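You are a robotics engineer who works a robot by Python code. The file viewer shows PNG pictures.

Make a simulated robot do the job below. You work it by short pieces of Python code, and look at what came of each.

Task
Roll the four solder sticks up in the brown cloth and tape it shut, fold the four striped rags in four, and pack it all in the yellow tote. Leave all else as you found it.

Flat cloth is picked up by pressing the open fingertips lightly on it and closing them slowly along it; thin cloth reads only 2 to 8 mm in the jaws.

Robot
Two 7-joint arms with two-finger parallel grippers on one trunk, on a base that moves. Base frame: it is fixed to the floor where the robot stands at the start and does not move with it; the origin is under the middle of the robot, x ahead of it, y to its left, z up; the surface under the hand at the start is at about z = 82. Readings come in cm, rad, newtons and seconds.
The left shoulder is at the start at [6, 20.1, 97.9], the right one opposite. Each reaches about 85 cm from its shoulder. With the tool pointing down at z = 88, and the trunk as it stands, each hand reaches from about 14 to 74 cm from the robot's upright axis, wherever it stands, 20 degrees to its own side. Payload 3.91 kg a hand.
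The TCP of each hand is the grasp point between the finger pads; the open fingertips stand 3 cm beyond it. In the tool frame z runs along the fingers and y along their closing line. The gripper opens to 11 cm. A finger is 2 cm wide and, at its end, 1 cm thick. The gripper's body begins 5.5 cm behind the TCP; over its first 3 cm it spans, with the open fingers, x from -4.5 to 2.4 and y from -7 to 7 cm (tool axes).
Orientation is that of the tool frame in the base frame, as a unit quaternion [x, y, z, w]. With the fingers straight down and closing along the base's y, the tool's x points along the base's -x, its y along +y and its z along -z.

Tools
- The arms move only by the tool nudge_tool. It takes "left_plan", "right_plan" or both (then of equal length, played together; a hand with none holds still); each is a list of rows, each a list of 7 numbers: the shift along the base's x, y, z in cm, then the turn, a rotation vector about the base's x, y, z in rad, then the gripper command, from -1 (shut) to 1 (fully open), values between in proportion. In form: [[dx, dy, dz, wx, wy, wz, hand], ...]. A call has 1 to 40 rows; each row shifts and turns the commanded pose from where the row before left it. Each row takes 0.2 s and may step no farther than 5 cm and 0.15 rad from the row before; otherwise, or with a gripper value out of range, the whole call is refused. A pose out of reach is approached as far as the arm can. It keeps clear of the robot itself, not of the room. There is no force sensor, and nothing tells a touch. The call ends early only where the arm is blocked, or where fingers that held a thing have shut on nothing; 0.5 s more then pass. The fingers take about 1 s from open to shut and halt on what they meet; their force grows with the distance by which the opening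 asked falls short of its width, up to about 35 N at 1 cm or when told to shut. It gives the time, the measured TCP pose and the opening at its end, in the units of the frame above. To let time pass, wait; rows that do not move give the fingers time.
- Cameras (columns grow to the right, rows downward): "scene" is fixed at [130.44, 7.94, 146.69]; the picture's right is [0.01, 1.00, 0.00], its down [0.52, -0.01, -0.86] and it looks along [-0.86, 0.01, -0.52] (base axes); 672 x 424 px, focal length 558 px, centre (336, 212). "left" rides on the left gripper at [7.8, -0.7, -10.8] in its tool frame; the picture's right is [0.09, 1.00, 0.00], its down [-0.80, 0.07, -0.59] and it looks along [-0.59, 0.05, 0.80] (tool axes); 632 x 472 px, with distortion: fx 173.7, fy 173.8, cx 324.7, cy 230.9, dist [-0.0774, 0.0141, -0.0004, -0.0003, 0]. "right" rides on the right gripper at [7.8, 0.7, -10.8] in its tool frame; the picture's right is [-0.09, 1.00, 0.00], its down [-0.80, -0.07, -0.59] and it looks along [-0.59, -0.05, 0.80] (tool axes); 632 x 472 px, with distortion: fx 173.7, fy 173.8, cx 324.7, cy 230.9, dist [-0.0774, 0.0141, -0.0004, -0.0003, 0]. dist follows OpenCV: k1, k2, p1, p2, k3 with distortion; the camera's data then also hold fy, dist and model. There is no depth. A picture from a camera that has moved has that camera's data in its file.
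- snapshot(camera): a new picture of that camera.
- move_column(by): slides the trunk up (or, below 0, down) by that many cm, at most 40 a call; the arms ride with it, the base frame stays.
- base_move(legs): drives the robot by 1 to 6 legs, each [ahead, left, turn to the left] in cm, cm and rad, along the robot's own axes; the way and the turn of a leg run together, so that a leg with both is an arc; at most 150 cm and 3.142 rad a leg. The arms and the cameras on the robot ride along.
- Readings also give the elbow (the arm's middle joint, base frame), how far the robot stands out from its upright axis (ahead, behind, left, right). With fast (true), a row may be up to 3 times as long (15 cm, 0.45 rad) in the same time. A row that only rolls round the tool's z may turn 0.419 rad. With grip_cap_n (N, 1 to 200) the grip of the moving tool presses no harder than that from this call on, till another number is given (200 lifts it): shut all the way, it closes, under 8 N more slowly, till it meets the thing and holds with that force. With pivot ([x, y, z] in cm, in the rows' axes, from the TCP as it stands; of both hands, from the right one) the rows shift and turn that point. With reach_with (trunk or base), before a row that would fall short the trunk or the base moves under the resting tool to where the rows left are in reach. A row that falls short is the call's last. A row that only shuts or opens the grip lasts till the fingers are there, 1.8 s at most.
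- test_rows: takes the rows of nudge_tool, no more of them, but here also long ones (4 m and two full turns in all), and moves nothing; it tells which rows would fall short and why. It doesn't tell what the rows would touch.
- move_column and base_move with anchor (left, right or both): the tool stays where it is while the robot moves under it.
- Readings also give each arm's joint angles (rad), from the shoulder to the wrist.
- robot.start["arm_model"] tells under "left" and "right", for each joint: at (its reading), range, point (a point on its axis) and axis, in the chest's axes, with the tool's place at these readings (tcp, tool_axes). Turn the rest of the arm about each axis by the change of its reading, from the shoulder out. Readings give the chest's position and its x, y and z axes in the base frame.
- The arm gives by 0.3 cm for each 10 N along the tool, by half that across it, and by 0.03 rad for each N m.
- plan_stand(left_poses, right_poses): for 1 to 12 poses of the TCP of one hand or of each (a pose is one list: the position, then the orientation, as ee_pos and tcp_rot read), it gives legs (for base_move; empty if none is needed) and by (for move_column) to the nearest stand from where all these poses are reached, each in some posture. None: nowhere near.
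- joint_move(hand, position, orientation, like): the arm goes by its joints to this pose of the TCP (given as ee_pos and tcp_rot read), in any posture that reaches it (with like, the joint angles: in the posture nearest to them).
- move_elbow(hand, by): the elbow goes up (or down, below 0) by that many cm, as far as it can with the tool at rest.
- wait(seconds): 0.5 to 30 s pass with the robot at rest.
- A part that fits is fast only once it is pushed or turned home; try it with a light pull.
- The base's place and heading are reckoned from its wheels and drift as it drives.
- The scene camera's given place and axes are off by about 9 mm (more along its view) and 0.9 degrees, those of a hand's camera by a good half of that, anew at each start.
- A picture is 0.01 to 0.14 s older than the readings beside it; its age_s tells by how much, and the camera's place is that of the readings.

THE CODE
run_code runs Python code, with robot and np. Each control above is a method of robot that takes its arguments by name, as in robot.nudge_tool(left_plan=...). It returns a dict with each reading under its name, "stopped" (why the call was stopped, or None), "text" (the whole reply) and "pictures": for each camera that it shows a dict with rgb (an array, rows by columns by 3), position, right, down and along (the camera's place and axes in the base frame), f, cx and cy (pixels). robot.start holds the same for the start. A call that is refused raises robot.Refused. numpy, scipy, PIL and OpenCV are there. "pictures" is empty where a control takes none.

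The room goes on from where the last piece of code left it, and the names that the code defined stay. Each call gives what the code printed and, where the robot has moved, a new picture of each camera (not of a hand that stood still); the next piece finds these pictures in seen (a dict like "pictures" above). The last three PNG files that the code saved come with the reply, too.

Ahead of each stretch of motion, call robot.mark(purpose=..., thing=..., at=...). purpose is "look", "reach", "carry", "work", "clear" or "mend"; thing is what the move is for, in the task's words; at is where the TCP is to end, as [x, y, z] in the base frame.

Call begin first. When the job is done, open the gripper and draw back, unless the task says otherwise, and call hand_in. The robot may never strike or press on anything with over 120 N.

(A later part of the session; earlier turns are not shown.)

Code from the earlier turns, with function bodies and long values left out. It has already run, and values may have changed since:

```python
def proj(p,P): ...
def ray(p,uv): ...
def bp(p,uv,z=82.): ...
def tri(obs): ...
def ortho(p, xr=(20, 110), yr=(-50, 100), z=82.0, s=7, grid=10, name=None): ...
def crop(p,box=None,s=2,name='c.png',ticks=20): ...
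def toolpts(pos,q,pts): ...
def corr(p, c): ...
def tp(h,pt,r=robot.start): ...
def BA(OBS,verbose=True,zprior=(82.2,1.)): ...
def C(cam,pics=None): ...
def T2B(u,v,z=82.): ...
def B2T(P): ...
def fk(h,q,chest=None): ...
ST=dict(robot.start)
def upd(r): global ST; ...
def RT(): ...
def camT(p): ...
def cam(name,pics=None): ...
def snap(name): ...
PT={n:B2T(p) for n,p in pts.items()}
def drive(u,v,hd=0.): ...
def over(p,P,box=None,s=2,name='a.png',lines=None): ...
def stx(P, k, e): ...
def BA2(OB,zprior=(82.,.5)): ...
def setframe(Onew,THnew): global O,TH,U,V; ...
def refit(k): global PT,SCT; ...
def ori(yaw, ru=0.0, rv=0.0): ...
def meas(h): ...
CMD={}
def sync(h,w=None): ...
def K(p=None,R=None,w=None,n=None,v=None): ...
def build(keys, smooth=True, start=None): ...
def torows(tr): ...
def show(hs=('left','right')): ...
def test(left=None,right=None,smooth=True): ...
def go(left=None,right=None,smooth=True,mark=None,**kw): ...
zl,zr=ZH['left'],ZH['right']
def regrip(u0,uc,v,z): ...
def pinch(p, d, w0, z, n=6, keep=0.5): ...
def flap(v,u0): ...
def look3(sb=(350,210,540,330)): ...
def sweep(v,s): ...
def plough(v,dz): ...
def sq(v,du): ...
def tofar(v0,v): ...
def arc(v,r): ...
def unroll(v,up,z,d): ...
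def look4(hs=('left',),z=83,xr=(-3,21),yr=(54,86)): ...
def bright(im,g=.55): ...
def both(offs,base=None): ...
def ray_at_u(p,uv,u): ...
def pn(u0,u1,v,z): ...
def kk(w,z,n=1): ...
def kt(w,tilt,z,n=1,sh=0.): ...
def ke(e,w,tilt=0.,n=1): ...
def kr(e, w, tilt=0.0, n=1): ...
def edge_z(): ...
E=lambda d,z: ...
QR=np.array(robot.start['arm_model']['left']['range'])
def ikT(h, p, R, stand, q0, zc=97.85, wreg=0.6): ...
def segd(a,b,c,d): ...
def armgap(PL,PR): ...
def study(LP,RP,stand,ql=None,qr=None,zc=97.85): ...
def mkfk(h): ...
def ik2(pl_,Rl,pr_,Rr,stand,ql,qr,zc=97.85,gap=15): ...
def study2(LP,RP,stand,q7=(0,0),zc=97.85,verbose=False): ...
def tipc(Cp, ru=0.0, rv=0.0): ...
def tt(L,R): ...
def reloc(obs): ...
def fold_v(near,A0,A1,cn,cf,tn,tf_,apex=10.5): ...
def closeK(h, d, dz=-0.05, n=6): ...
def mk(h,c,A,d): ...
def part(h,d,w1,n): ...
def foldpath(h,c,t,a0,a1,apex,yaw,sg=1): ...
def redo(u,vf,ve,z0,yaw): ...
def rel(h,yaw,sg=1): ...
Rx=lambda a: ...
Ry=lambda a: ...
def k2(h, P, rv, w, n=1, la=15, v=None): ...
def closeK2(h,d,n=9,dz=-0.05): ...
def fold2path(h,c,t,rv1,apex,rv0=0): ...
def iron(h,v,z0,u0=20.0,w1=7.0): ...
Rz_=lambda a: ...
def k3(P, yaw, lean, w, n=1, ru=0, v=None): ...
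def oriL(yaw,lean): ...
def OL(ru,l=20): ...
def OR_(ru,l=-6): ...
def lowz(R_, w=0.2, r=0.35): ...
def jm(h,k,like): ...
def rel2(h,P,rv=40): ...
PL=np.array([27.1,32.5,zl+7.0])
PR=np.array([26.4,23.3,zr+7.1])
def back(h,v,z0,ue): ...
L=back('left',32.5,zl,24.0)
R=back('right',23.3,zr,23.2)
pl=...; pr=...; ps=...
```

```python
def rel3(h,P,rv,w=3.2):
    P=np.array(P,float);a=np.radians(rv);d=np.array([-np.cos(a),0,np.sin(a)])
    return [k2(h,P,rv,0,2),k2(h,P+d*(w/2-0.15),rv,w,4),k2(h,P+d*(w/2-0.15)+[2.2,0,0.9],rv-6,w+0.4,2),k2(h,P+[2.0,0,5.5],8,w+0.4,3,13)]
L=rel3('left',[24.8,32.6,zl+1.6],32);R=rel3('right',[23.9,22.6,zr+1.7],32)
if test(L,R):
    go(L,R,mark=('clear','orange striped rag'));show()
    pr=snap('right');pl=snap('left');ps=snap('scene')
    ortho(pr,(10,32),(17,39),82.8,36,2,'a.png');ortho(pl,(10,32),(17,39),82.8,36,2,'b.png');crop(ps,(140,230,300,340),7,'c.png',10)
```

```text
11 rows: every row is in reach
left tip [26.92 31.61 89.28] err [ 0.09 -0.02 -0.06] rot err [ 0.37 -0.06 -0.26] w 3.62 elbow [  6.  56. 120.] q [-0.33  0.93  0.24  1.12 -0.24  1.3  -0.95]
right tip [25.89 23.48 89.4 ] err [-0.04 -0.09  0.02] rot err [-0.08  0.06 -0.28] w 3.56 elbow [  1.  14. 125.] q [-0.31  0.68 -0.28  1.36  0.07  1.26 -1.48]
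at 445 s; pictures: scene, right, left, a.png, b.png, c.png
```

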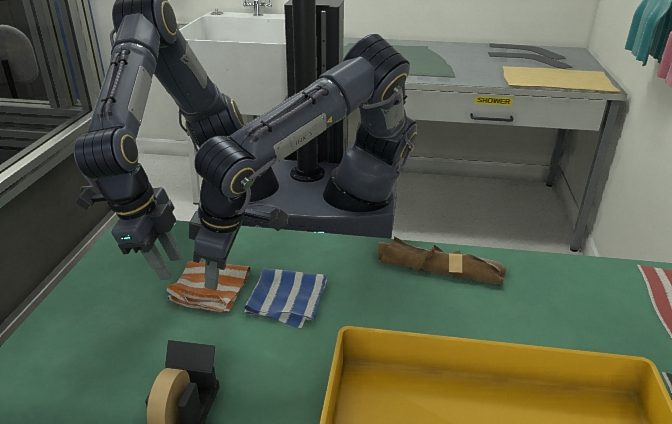

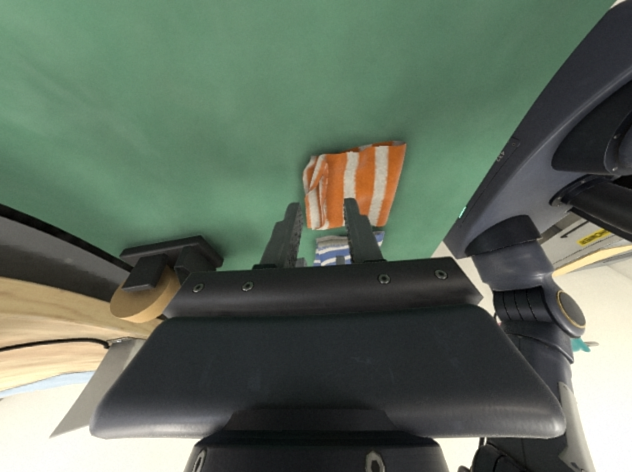

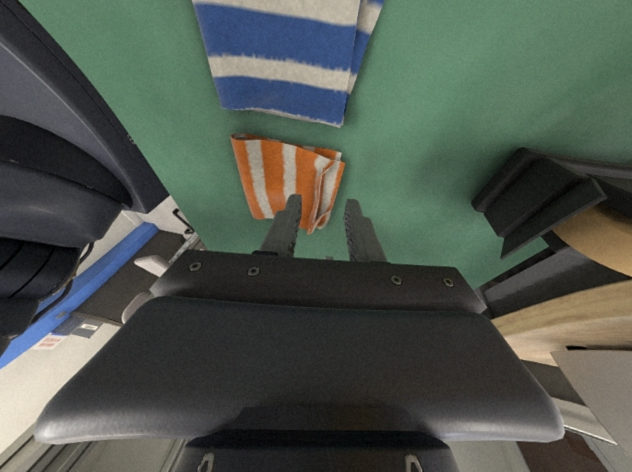

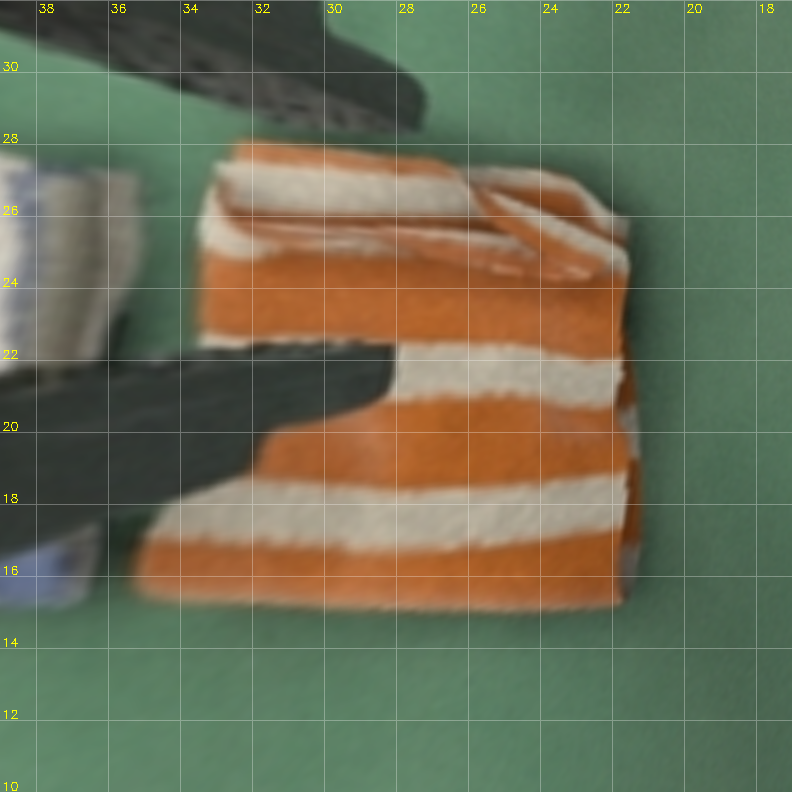

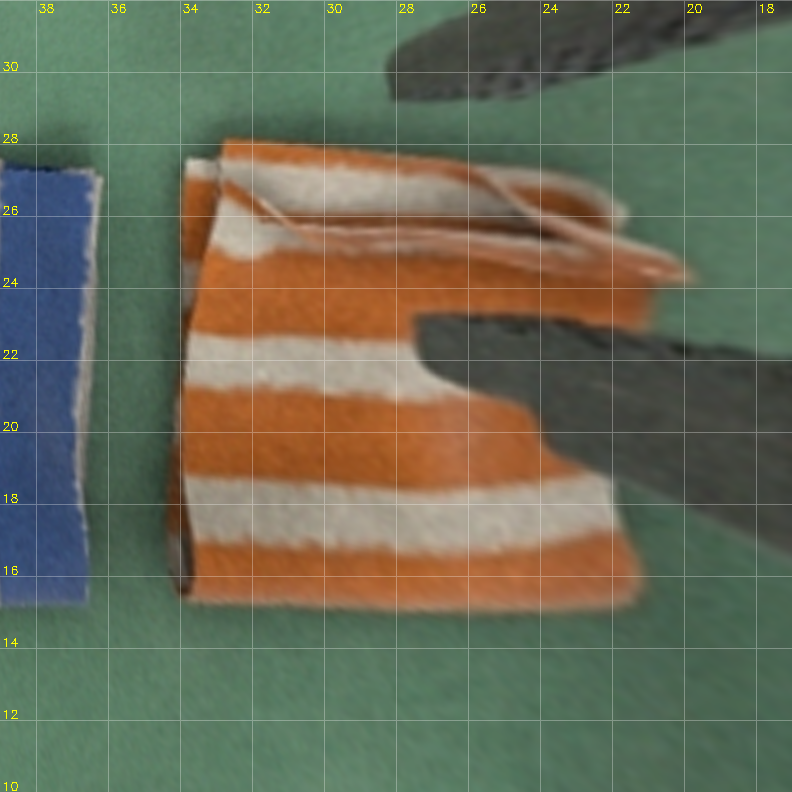

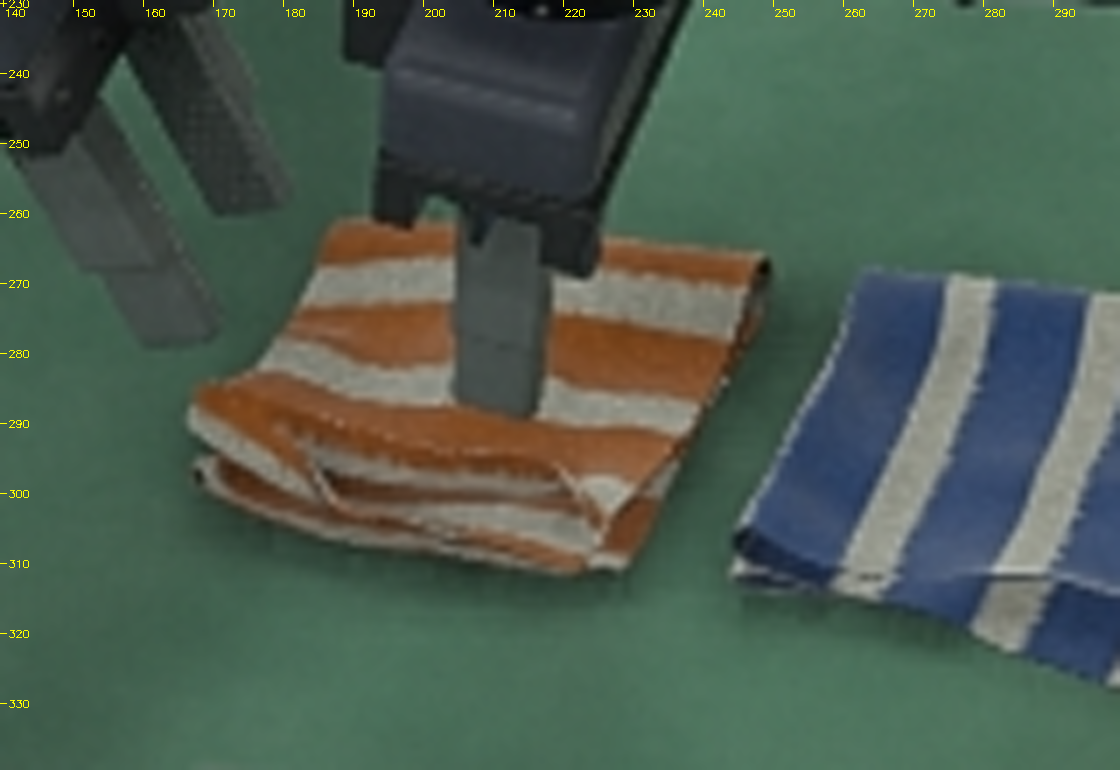

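```python
def iron(h,v,z0,u0=20.0,w1=7.0,dz=0.42):
    return [k2(h,[u0+1.4,v,z0+3.6],0,0.9,4,10),k2(h,[u0+0.4,v,z0+dz],0,0.8,3,10),k2(h,[u0+w1/2,v,z0+dz],0,w1,8,10),k2(h,[u0+w1/2,v,z0+dz+3],0,w1,2,10)]
L=iron('left',32.3,zl,20.2,6.2,0.45);R=iron('right',22.9,zr,19.6,6.2,0.47)
if test(L,R,False):
    go(L[:2],R[:2],smooth=True,mark=('work','orange striped rag'))
    go(L[2:3],R[2:3],smooth=False);show()
    pr=snap('right');pl=snap('left');ps=snap('scene')
    crop(pr,(230,150,420,270),6,'a.png',10);crop(pl,(230,150,420,270),6,'b.png',10);crop(ps,(140,230,300,340),7,'c.png',10)
```

```text
17 rows: every row is in reach
left tip [23.26 31.27 82.66] err [-0.04 -0.04  0.02] rot err [0.3  0.32 0.04] w 6.17 elbow [  5.  55. 122.] q [-0.39  0.88  0.17  1.46 -0.36  0.93 -0.83]
right tip [22.61 23.82 82.68] err [-0.09 -0.06  0.08] rot err [-0.17  0.18 -0.  ] w 6.23 elbow [ -1.  14. 126.] q [-0.34  0.63 -0.28  1.7  -0.02  0.85 -1.46]
at 449 s; pictures: scene, right, left, a.png, b.png, c.png
```

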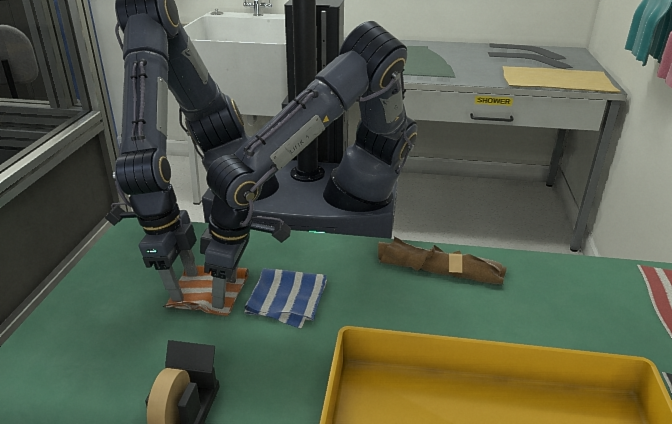

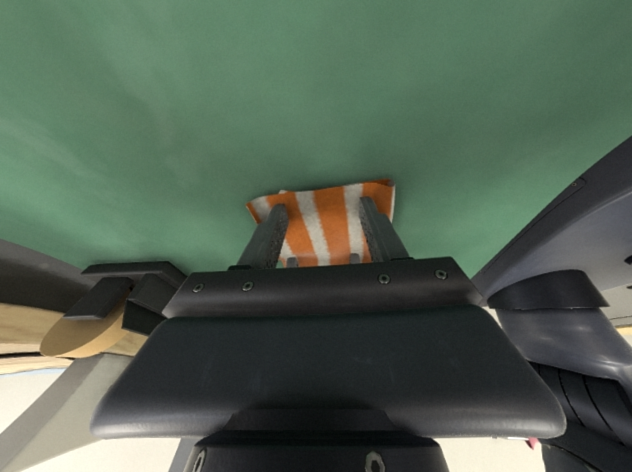

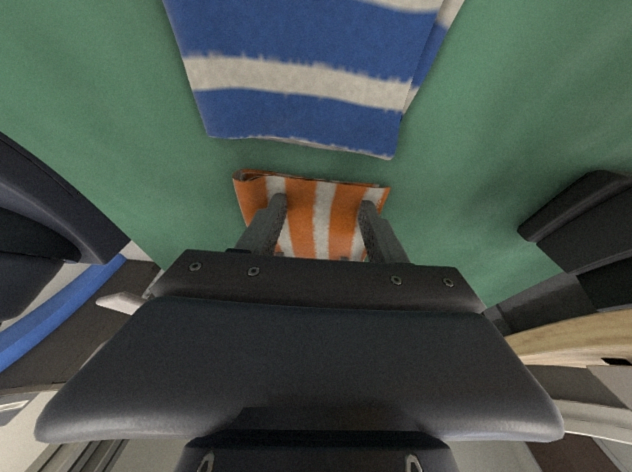

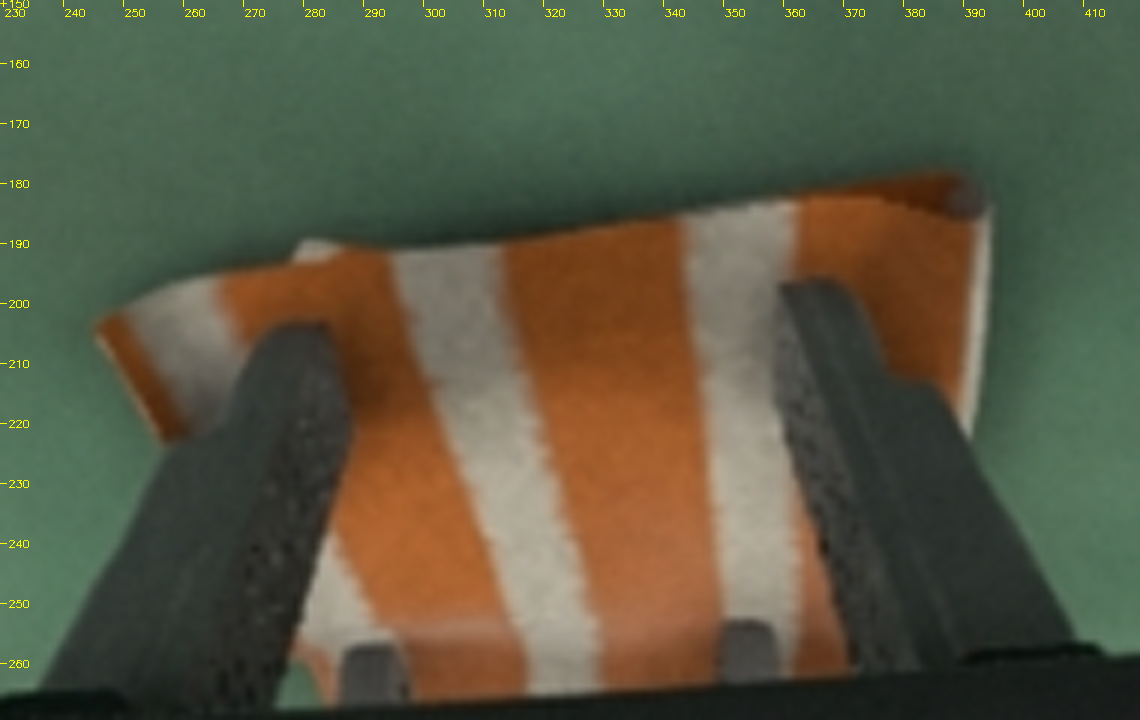

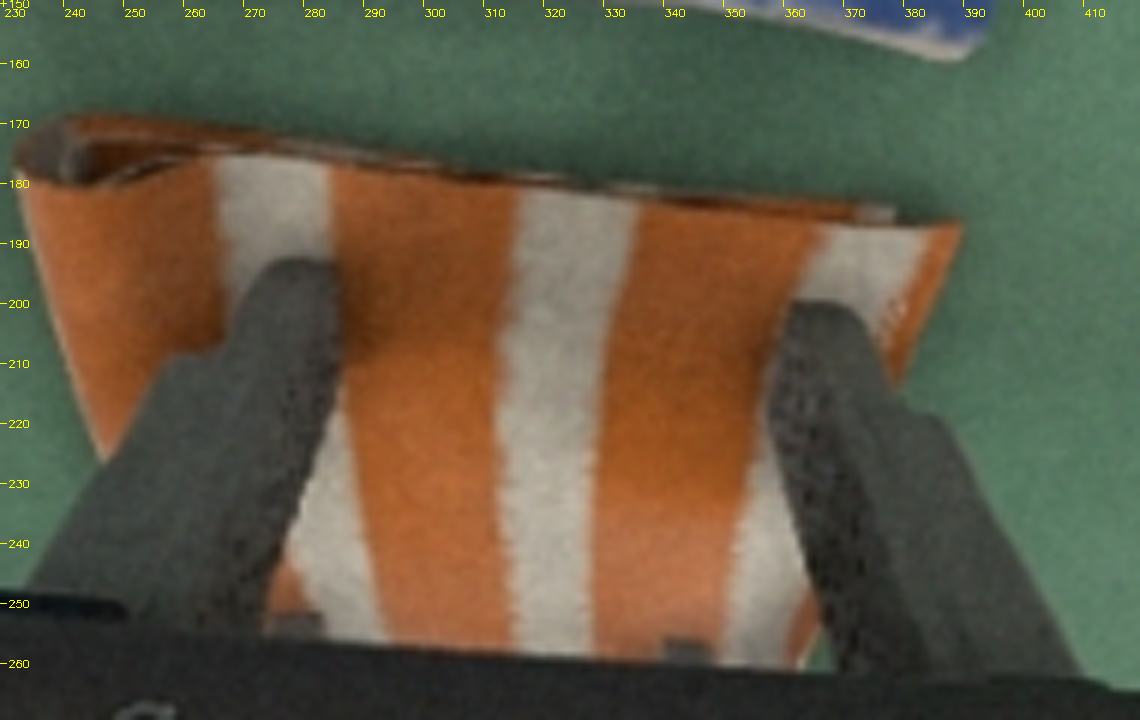

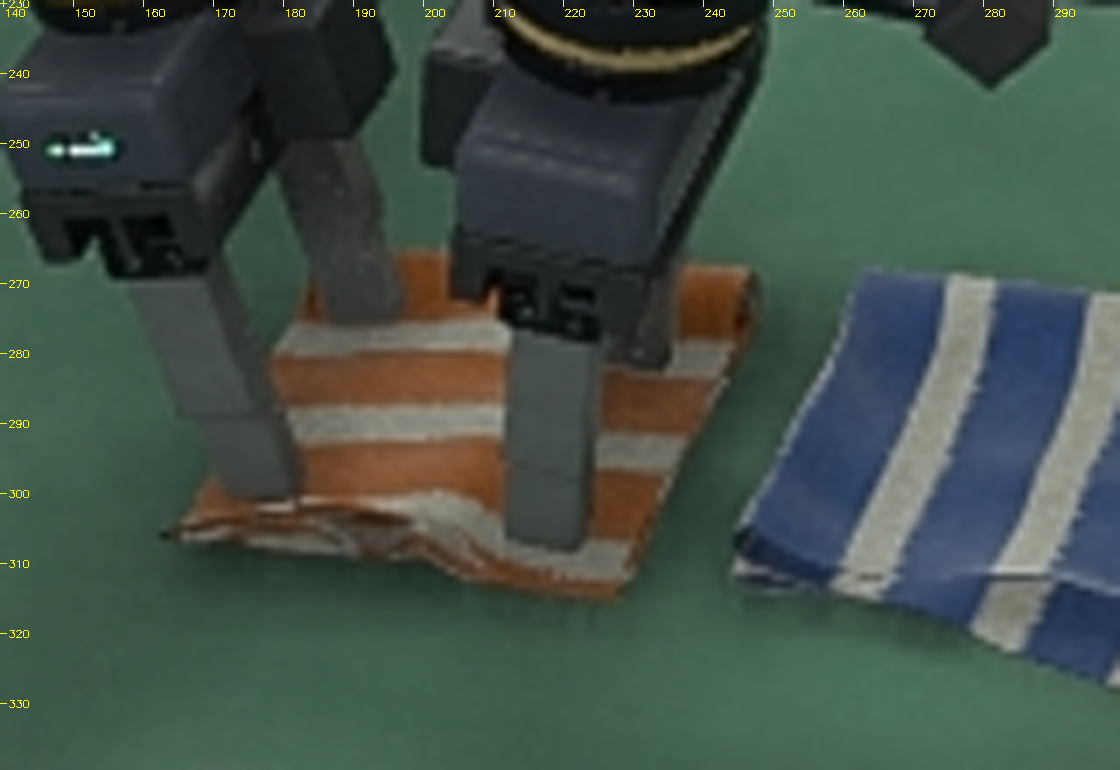

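```python
print(PT)
ps=snap('scene');pl=snap('left');pr=snap('right')
crop(ps,None,2,'a.png',40);crop(pl,None,2,'b.png',40);crop(pr,None,2,'c.png',40)
show()
```

```text
{'bFL': array([27.36, 48.8 , 81.92]), 'bFR': array([26.9 , 23.88, 81.92]), 'bNL': array([ 2.19, 49.58, 81.92]), 'bNR': array([ 1.75, 24.63, 81.92]), 'gNL': array([ 31.1 , 128.41,  81.92]), 'gNR': array([ 30.73, 103.79,  81.92]), 'rFL': array([ 27.42, 132.79,  81.92]), 'rFR': array([ 26.85, 108.15,  81.92]), 'rNL': array([  2.11, 133.69,  81.92]), 'rNR': array([  1.65, 108.97,  81.92]), 'wFL': array([29.2 , 82.38, 81.92]), 'wFR': array([28.79, 56.47, 81.92]), 'wNL': array([ 3.16, 83.16, 81.92]), 'wNR': array([ 2.77, 57.25, 81.92])}
left tip [23.26 31.27 82.66] err [-0.04 -0.04  0.02] rot err [0.3  0.32 0.04] w 6.17 elbow [  5.  55. 122.] q [-0.39  0.88  0.17  1.46 -0.36  0.93 -0.83]
right tip [22.61 23.82 82.68] err [-0.09 -0.06  0.08] rot err [-0.17  0.18 -0.  ] w 6.23 elbow [ -1.  14. 126.] q [-0.34  0.63 -0.28  1.7  -0.02  0.85 -1.46]
at 449 s; pictures: a.png, b.png, c.png
```

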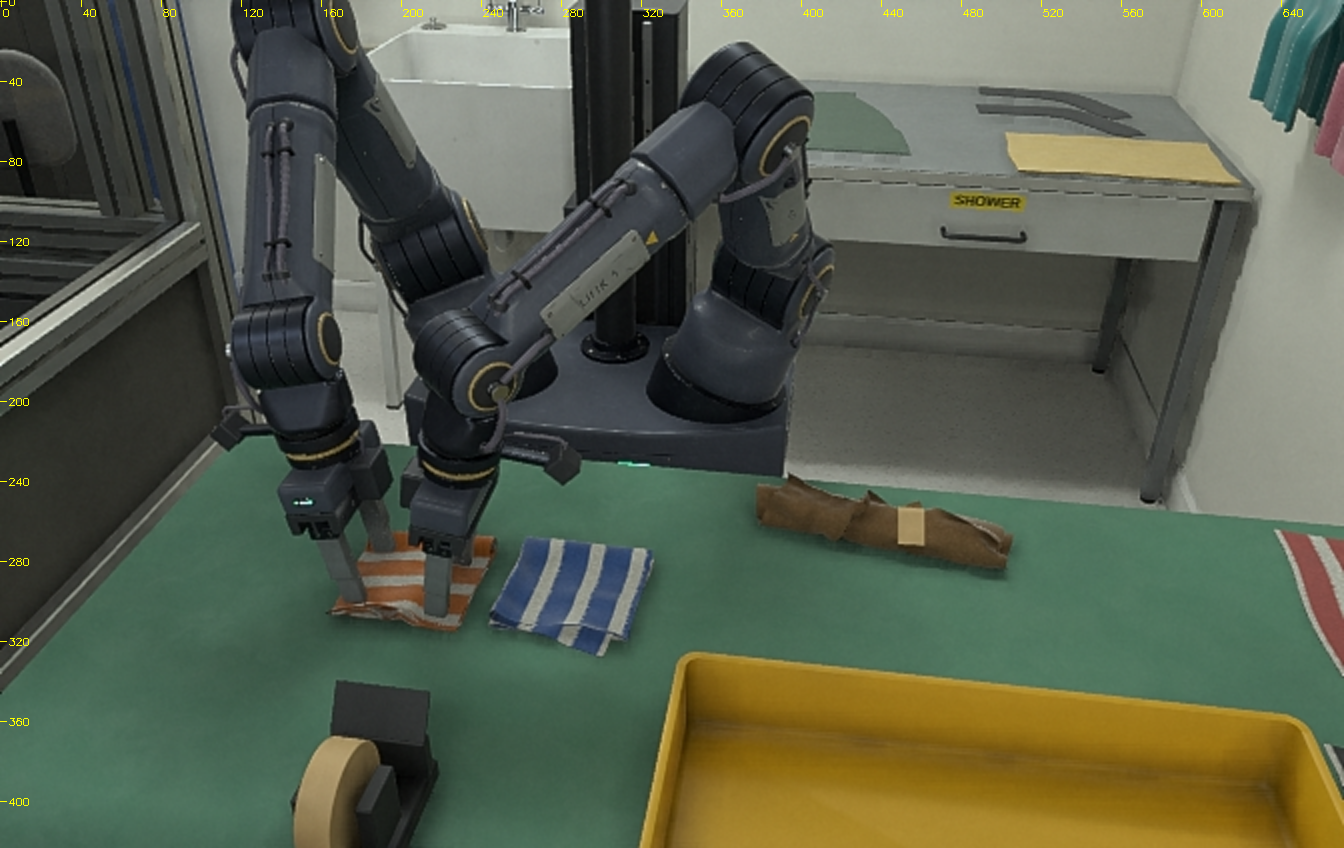

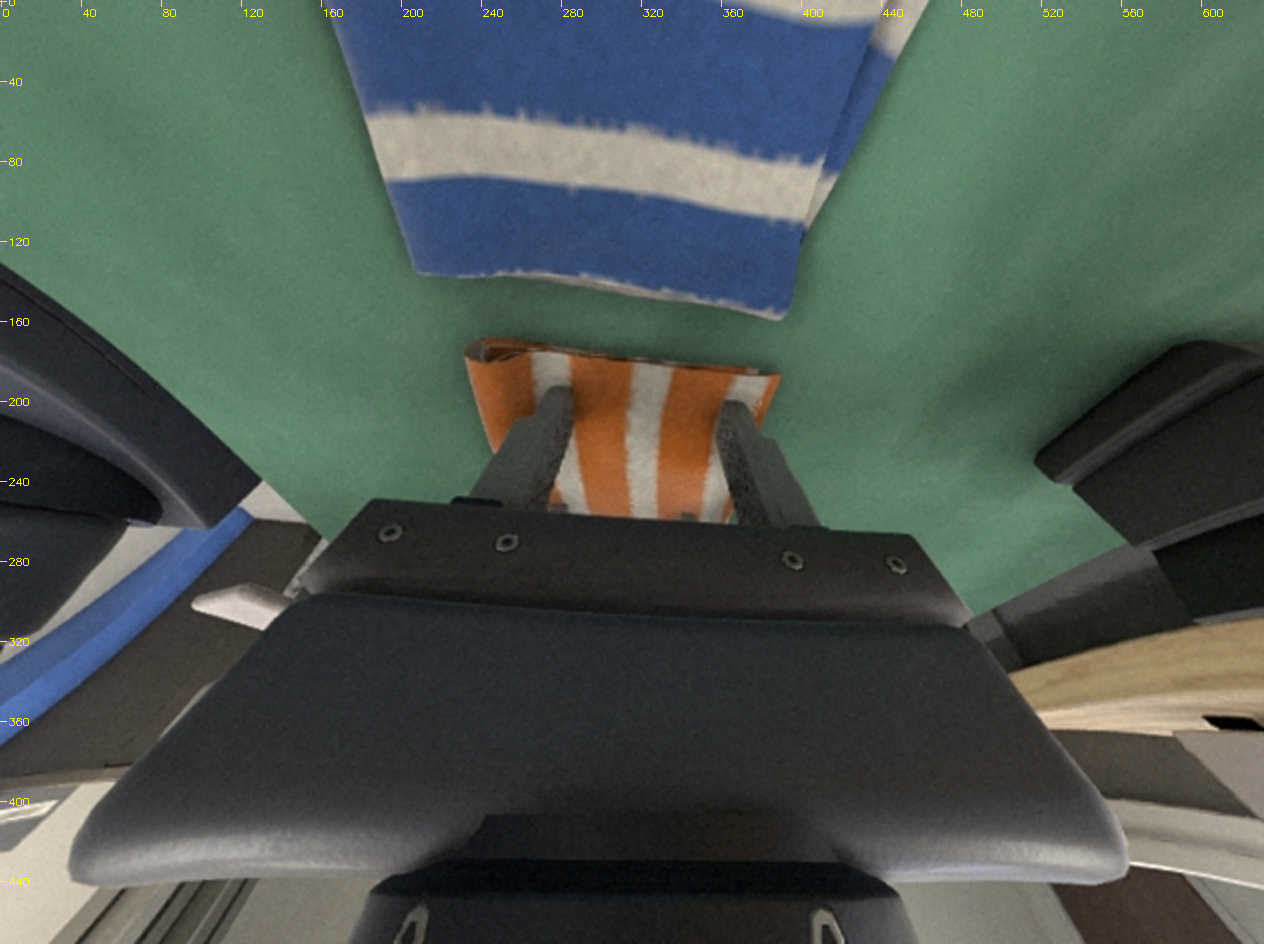

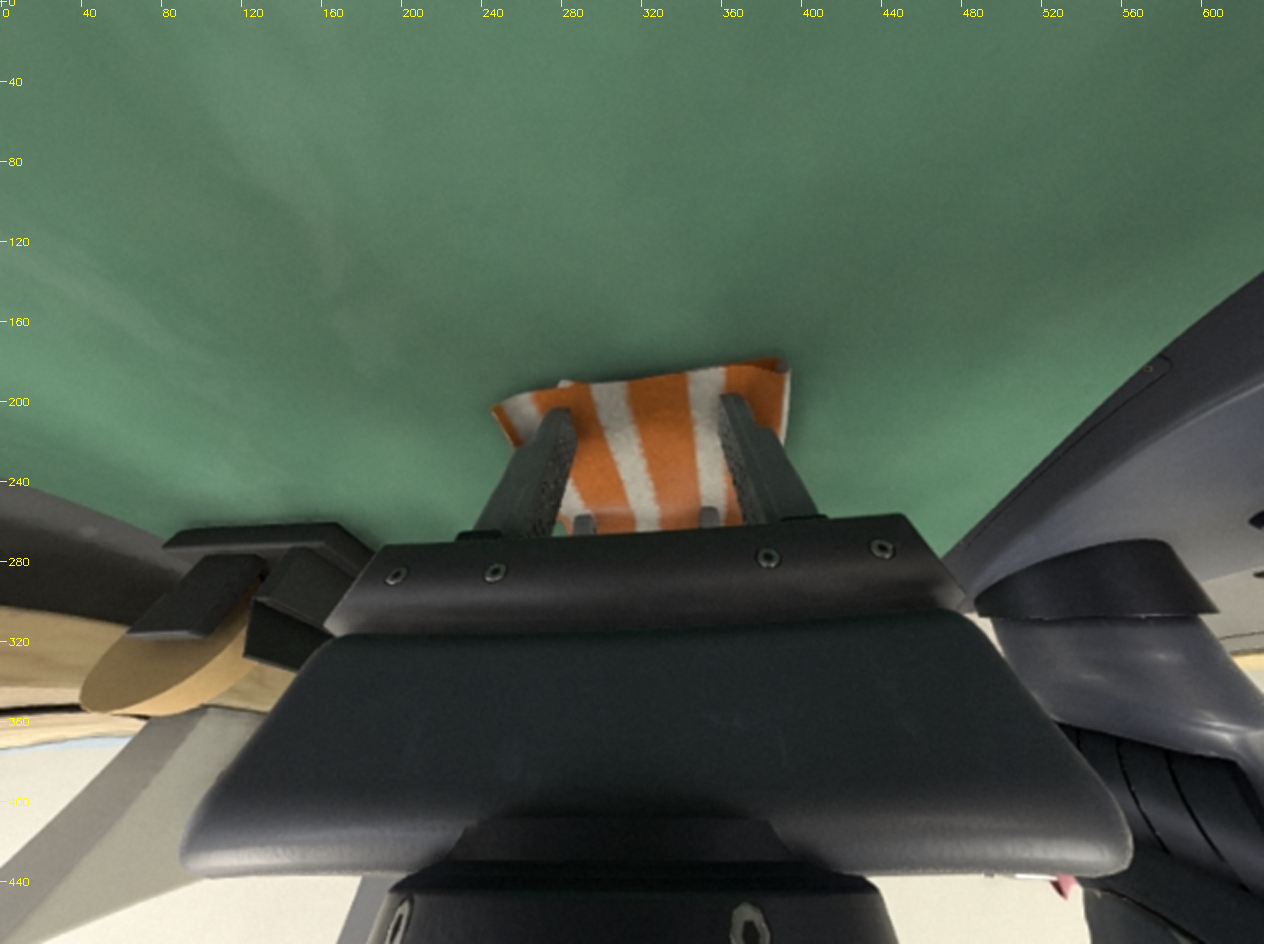

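```python
pl0=CMD['left'][0];pr0=CMD['right'][0]
go([K(pl0+[0,0.2,2.5],None,None,2),K(pl0+[0.3,2.5,6],None,5.0,2)],[K(pr0+[0,0,2.5],None,None,2),K(pr0+[-2.0,0.8,6],None,5.0,2)],mark=('clear','orange striped rag'))
ps=snap('scene');pl=snap('left');pr=snap('right')
crop(ps,(140,230,350,350),6,'a.png',20)
ortho(pl,(10,34),(16,52),82.6,30,2,'b.png');ortho(pr,(10,34),(14,40),82.6,30,2,'c.png');show()
```

```text
left tip [23.57 33.8  88.56] err [-0.03 -0.02 -0.08] rot err [ 0.29  0.3  -0.21] w 5.0 elbow [  2.  58. 124.] q [-0.36  0.76  0.2   1.43 -0.33  1.07 -0.88]
right tip [20.6  24.62 88.69] err [-0.1  -0.07  0.09] rot err [-0.17  0.18 -0.  ] w 5.02 elbow [ -5.  13. 128.] q [-0.45  0.5  -0.31  1.71 -0.04  0.99 -1.39]
at 451 s; pictures: scene, right, left, a.png, b.png, c.png
```

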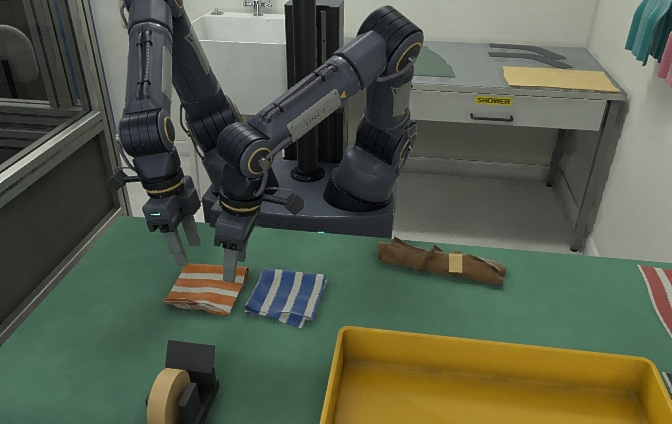

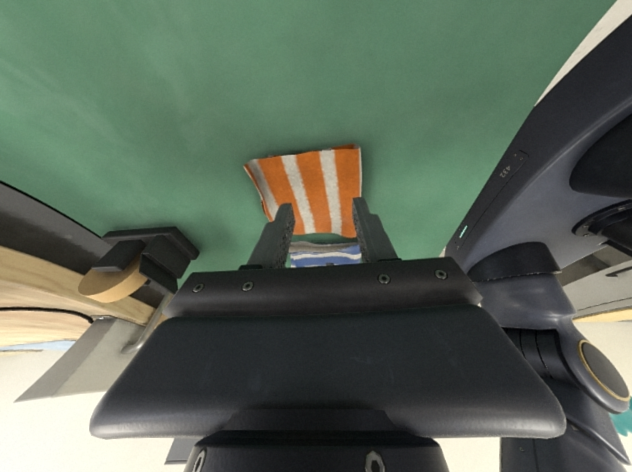

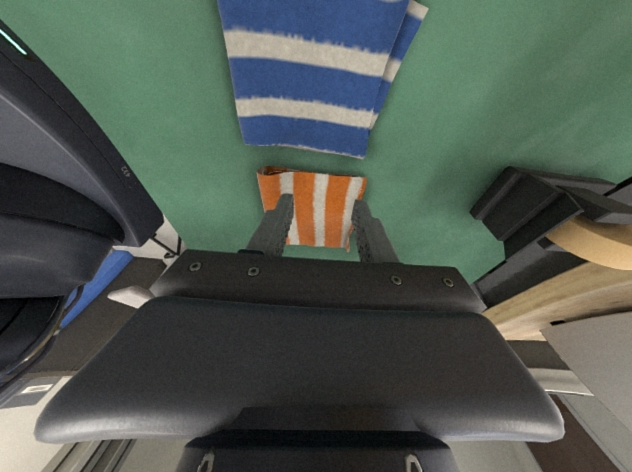

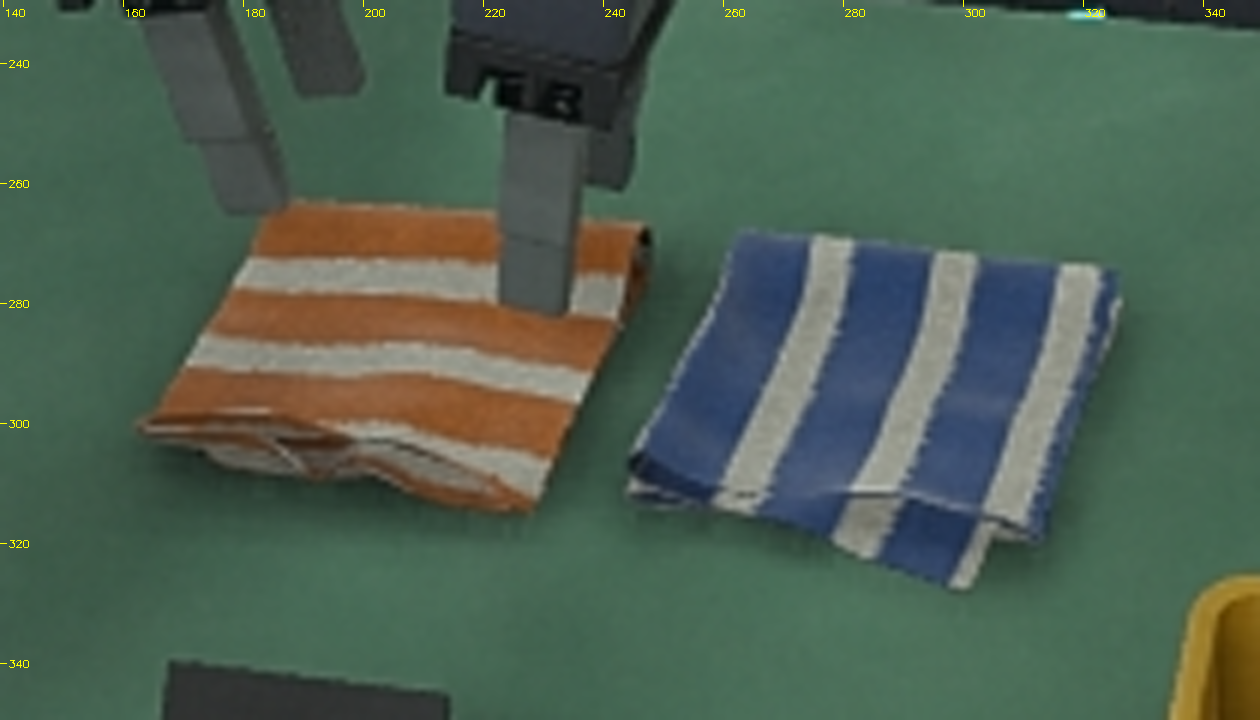

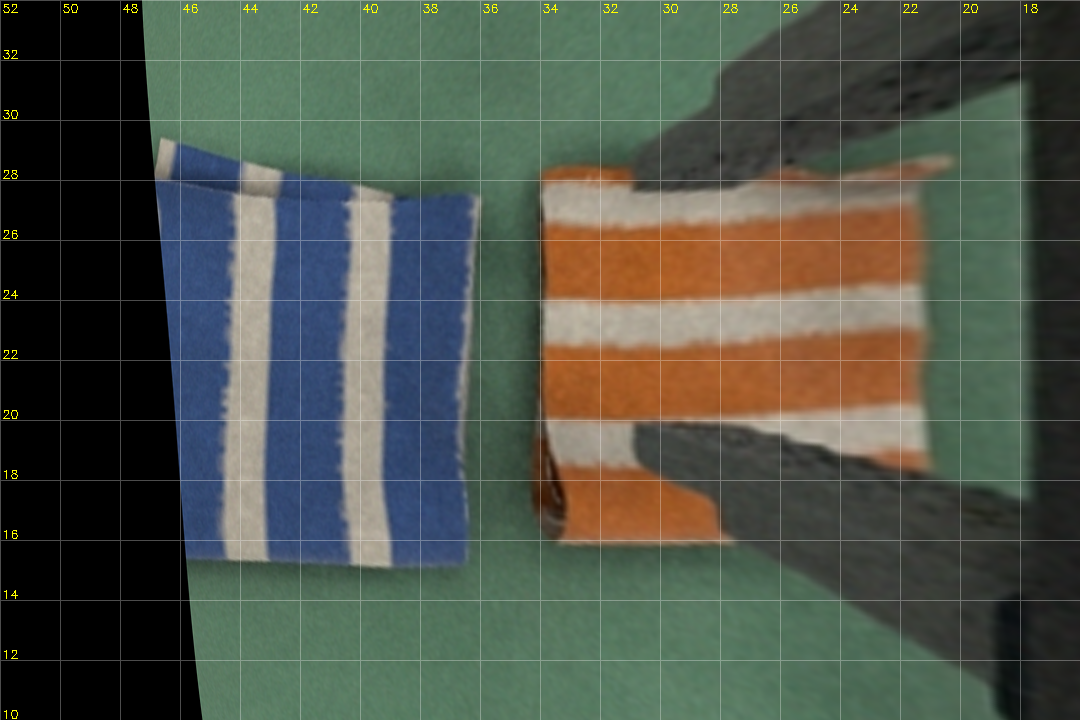

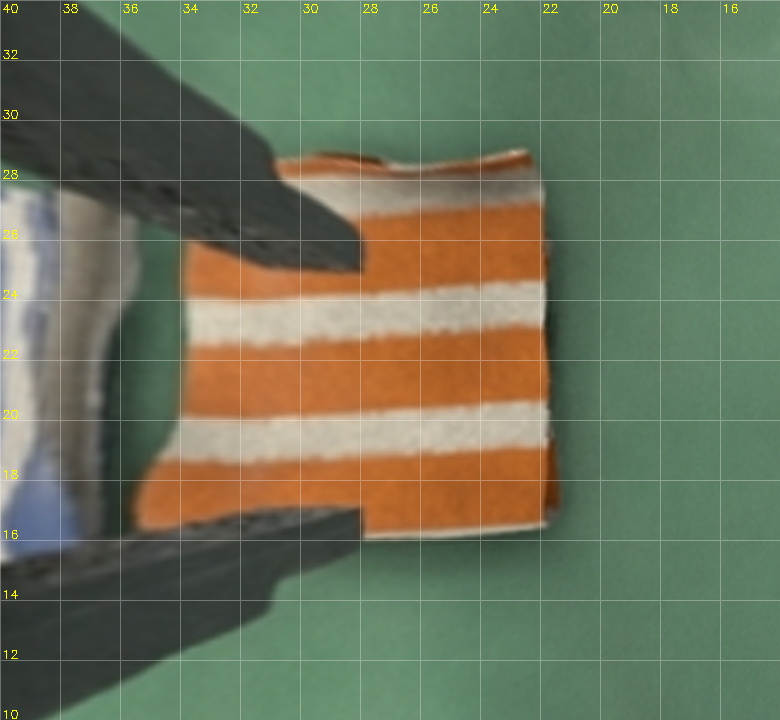

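```python
def poses1(ur,vr,drag,a0=38,a0d=33):
    LP=[];RP=[]
    seq=[(vr-2,88,a0),(vr+0.9,81.9,a0),(vr+0.9-drag/2,84,a0-2),(vr+0.9-drag,84,a0d)]
    c=vr+0.9-drag;t=vr-drag+24.7-3.9
    for s,zf,af in ((0.3,0.68,0.36),(0.52,1.0,0.62),(0.76,0.62,0.88),(1,0.22,1)):
        seq.append((c+(t-c)*s,82+10*zf,a0d+(-50-a0d)*af))
    for v,z,a in seq:
        LP.append((tipc([ur[1],v,z],a),ori(-90,a)));RP.append((tipc([ur[0],v,z],a),ori(90,a)))
    return LP,RP
QL0=np.array(ST['left_joint angles']);QR0=np.array(ST['right_joint angles'])
for st in [(-25.6,100,0),(-25.6,98,0)]:
    LP,RP=poses1((5.6,23),108.5,21)
    print(st,study2(LP,RP,st,(QL0[6],QR0[6]),verbose=True))
print(QR)
```

```text
L [-0.42  0.98  0.29  1.31 -0.96  1.71 -0.59] [  6. 116. 120.] R [-0.43  0.42  0.14  2.19  0.53  0.43 -1.49] [ -7.  75. 129.] e 0.0 gap 14.7
L [-0.35  1.02  0.26  1.42 -1.01  1.56 -0.53] [  7. 117. 118.] R [-0.33  0.66  0.28  2.18  0.56  0.18 -1.58] [ -0.  77. 125.] e 0.0 gap 15.3
L [-0.52  1.17  0.31  1.12 -0.93  1.72 -0.53] [  7. 110. 115.] R [-0.12  0.39  0.2   2.3   0.49  0.42 -1.71] [ -7.  71. 128.] e 0.0 gap 15.2
L [-0.65  1.43  0.46  0.67 -1.02  1.9  -0.57] [  7. 103. 109.] R [ 0.09  0.23  0.05  2.31  0.36  0.64 -1.9 ] [-12.  68. 129.] e 0.0 gap 14.8
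L [-0.22  0.98  0.7   1.29 -0.86  1.45 -0.52] [  8. 121. 118.] R [-0.63  0.32 -0.    2.1  -0.3   0.92 -0.74] [-11.  75. 130.] e 0.0 gap 15.3
L [ 0.24  0.9   1.08  1.51 -0.84  1.26 -0.61] [  6. 133. 115.] R [-0.9   0.58 -0.02  1.79 -0.41  1.34 -0.48] [ -8.  84. 129.] e 0.0 gap 14.9
L [ 0.73  1.38  1.61  1.68 -1.17  1.3  -0.64] [  5. 143.  96.] R [-1.05  0.99 -0.06  1.5  -0.45  1.6  -0.37] [ -6.  97. 124.] e 0.0 gap 14.5
L [ 0.82  1.95  2.08  1.68 -1.53  1.73 -0.77] [  2. 137.  78.] R [-1.1   1.28 -0.07  1.22 -0.44  1.77 -0.35] [ -5. 104. 117.] e 0.2 gap 12.9
(-25.6, 100, 0) (np.float64(0.2115585446248628), np.float64(12.915715342602468), np.float64(67.87574580356483), np.float64(143.13167877111496))
L [-0.38  0.95  0.31  1.36 -0.98  1.69 -0.59] [  6. 115. 120.] R [-0.46  0.46  0.16  2.16  0.5   0.4  -1.42] [ -6.  74. 129.] e 0.0 gap 14.7
L [-0.3   0.99  0.27  1.47 -1.04  1.55 -0.53] [  7. 117. 118.] R [-0.38  0.7   0.28  2.14  0.51  0.17 -1.49] [  0.  76. 125.] e 0.0 gap 15.2
L [-0.47  1.13  0.33  1.19 -0.96  1.7  -0.52] [  8. 110. 116.] R [-0.16  0.43  0.23  2.28  0.46  0.37 -1.63] [ -6.  69. 127.] e 0.0 gap 15.3
L [-0.63  1.36  0.37  0.79 -0.94  1.83 -0.56] [  7. 102. 111.] R [ 0.06  0.26  0.1   2.32  0.36  0.59 -1.83] [-11.  66. 128.] e 0.0 gap 15.0
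L [-0.23  0.91  0.59  1.33 -0.78  1.38 -0.58] [  6. 119. 120.] R [-0.68  0.36 -0.01  2.06 -0.28  0.92 -0.7 ] [-10.  74. 130.] e 0.0 gap 15.0
L [ 0.32  0.92  1.16  1.53 -0.88  1.3  -0.61] [  6. 133. 114.] R [-0.95  0.63 -0.04  1.74 -0.38  1.35 -0.47] [ -8.  84. 129.] e 0.0 gap 14.8
L [ 0.76  1.51  1.76  1.68 -1.28  1.47 -0.63] [  5. 141.  92.] R [-1.08  1.04 -0.08  1.42 -0.42  1.63 -0.38] [ -6.  96. 123.] e 0.1 gap 14.4
L [ 0.85  1.94  2.1   1.66 -1.51  1.76 -0.8 ] [  1. 136.  78.] R [-1.14  1.34 -0.13  1.12 -0.39  1.8  -0.39] [ -6. 103. 116.] e 0.3 gap 12.6
(-25.6, 98, 0) (np.float64(0.26345646787105564), np.float64(12.578893848918769), np.float64(66.1328779187701), np.float64(140.6065399113806))
[[-2.25  2.25]
 [-1.47  2.06]
 [-2.57  2.57]
 [ 0.03  2.65]
 [-2.86  2.86]
 [-2.01  2.01]
 [-3.    3.  ]]
at 451 s; pictures: none, as the robot has not moved
```

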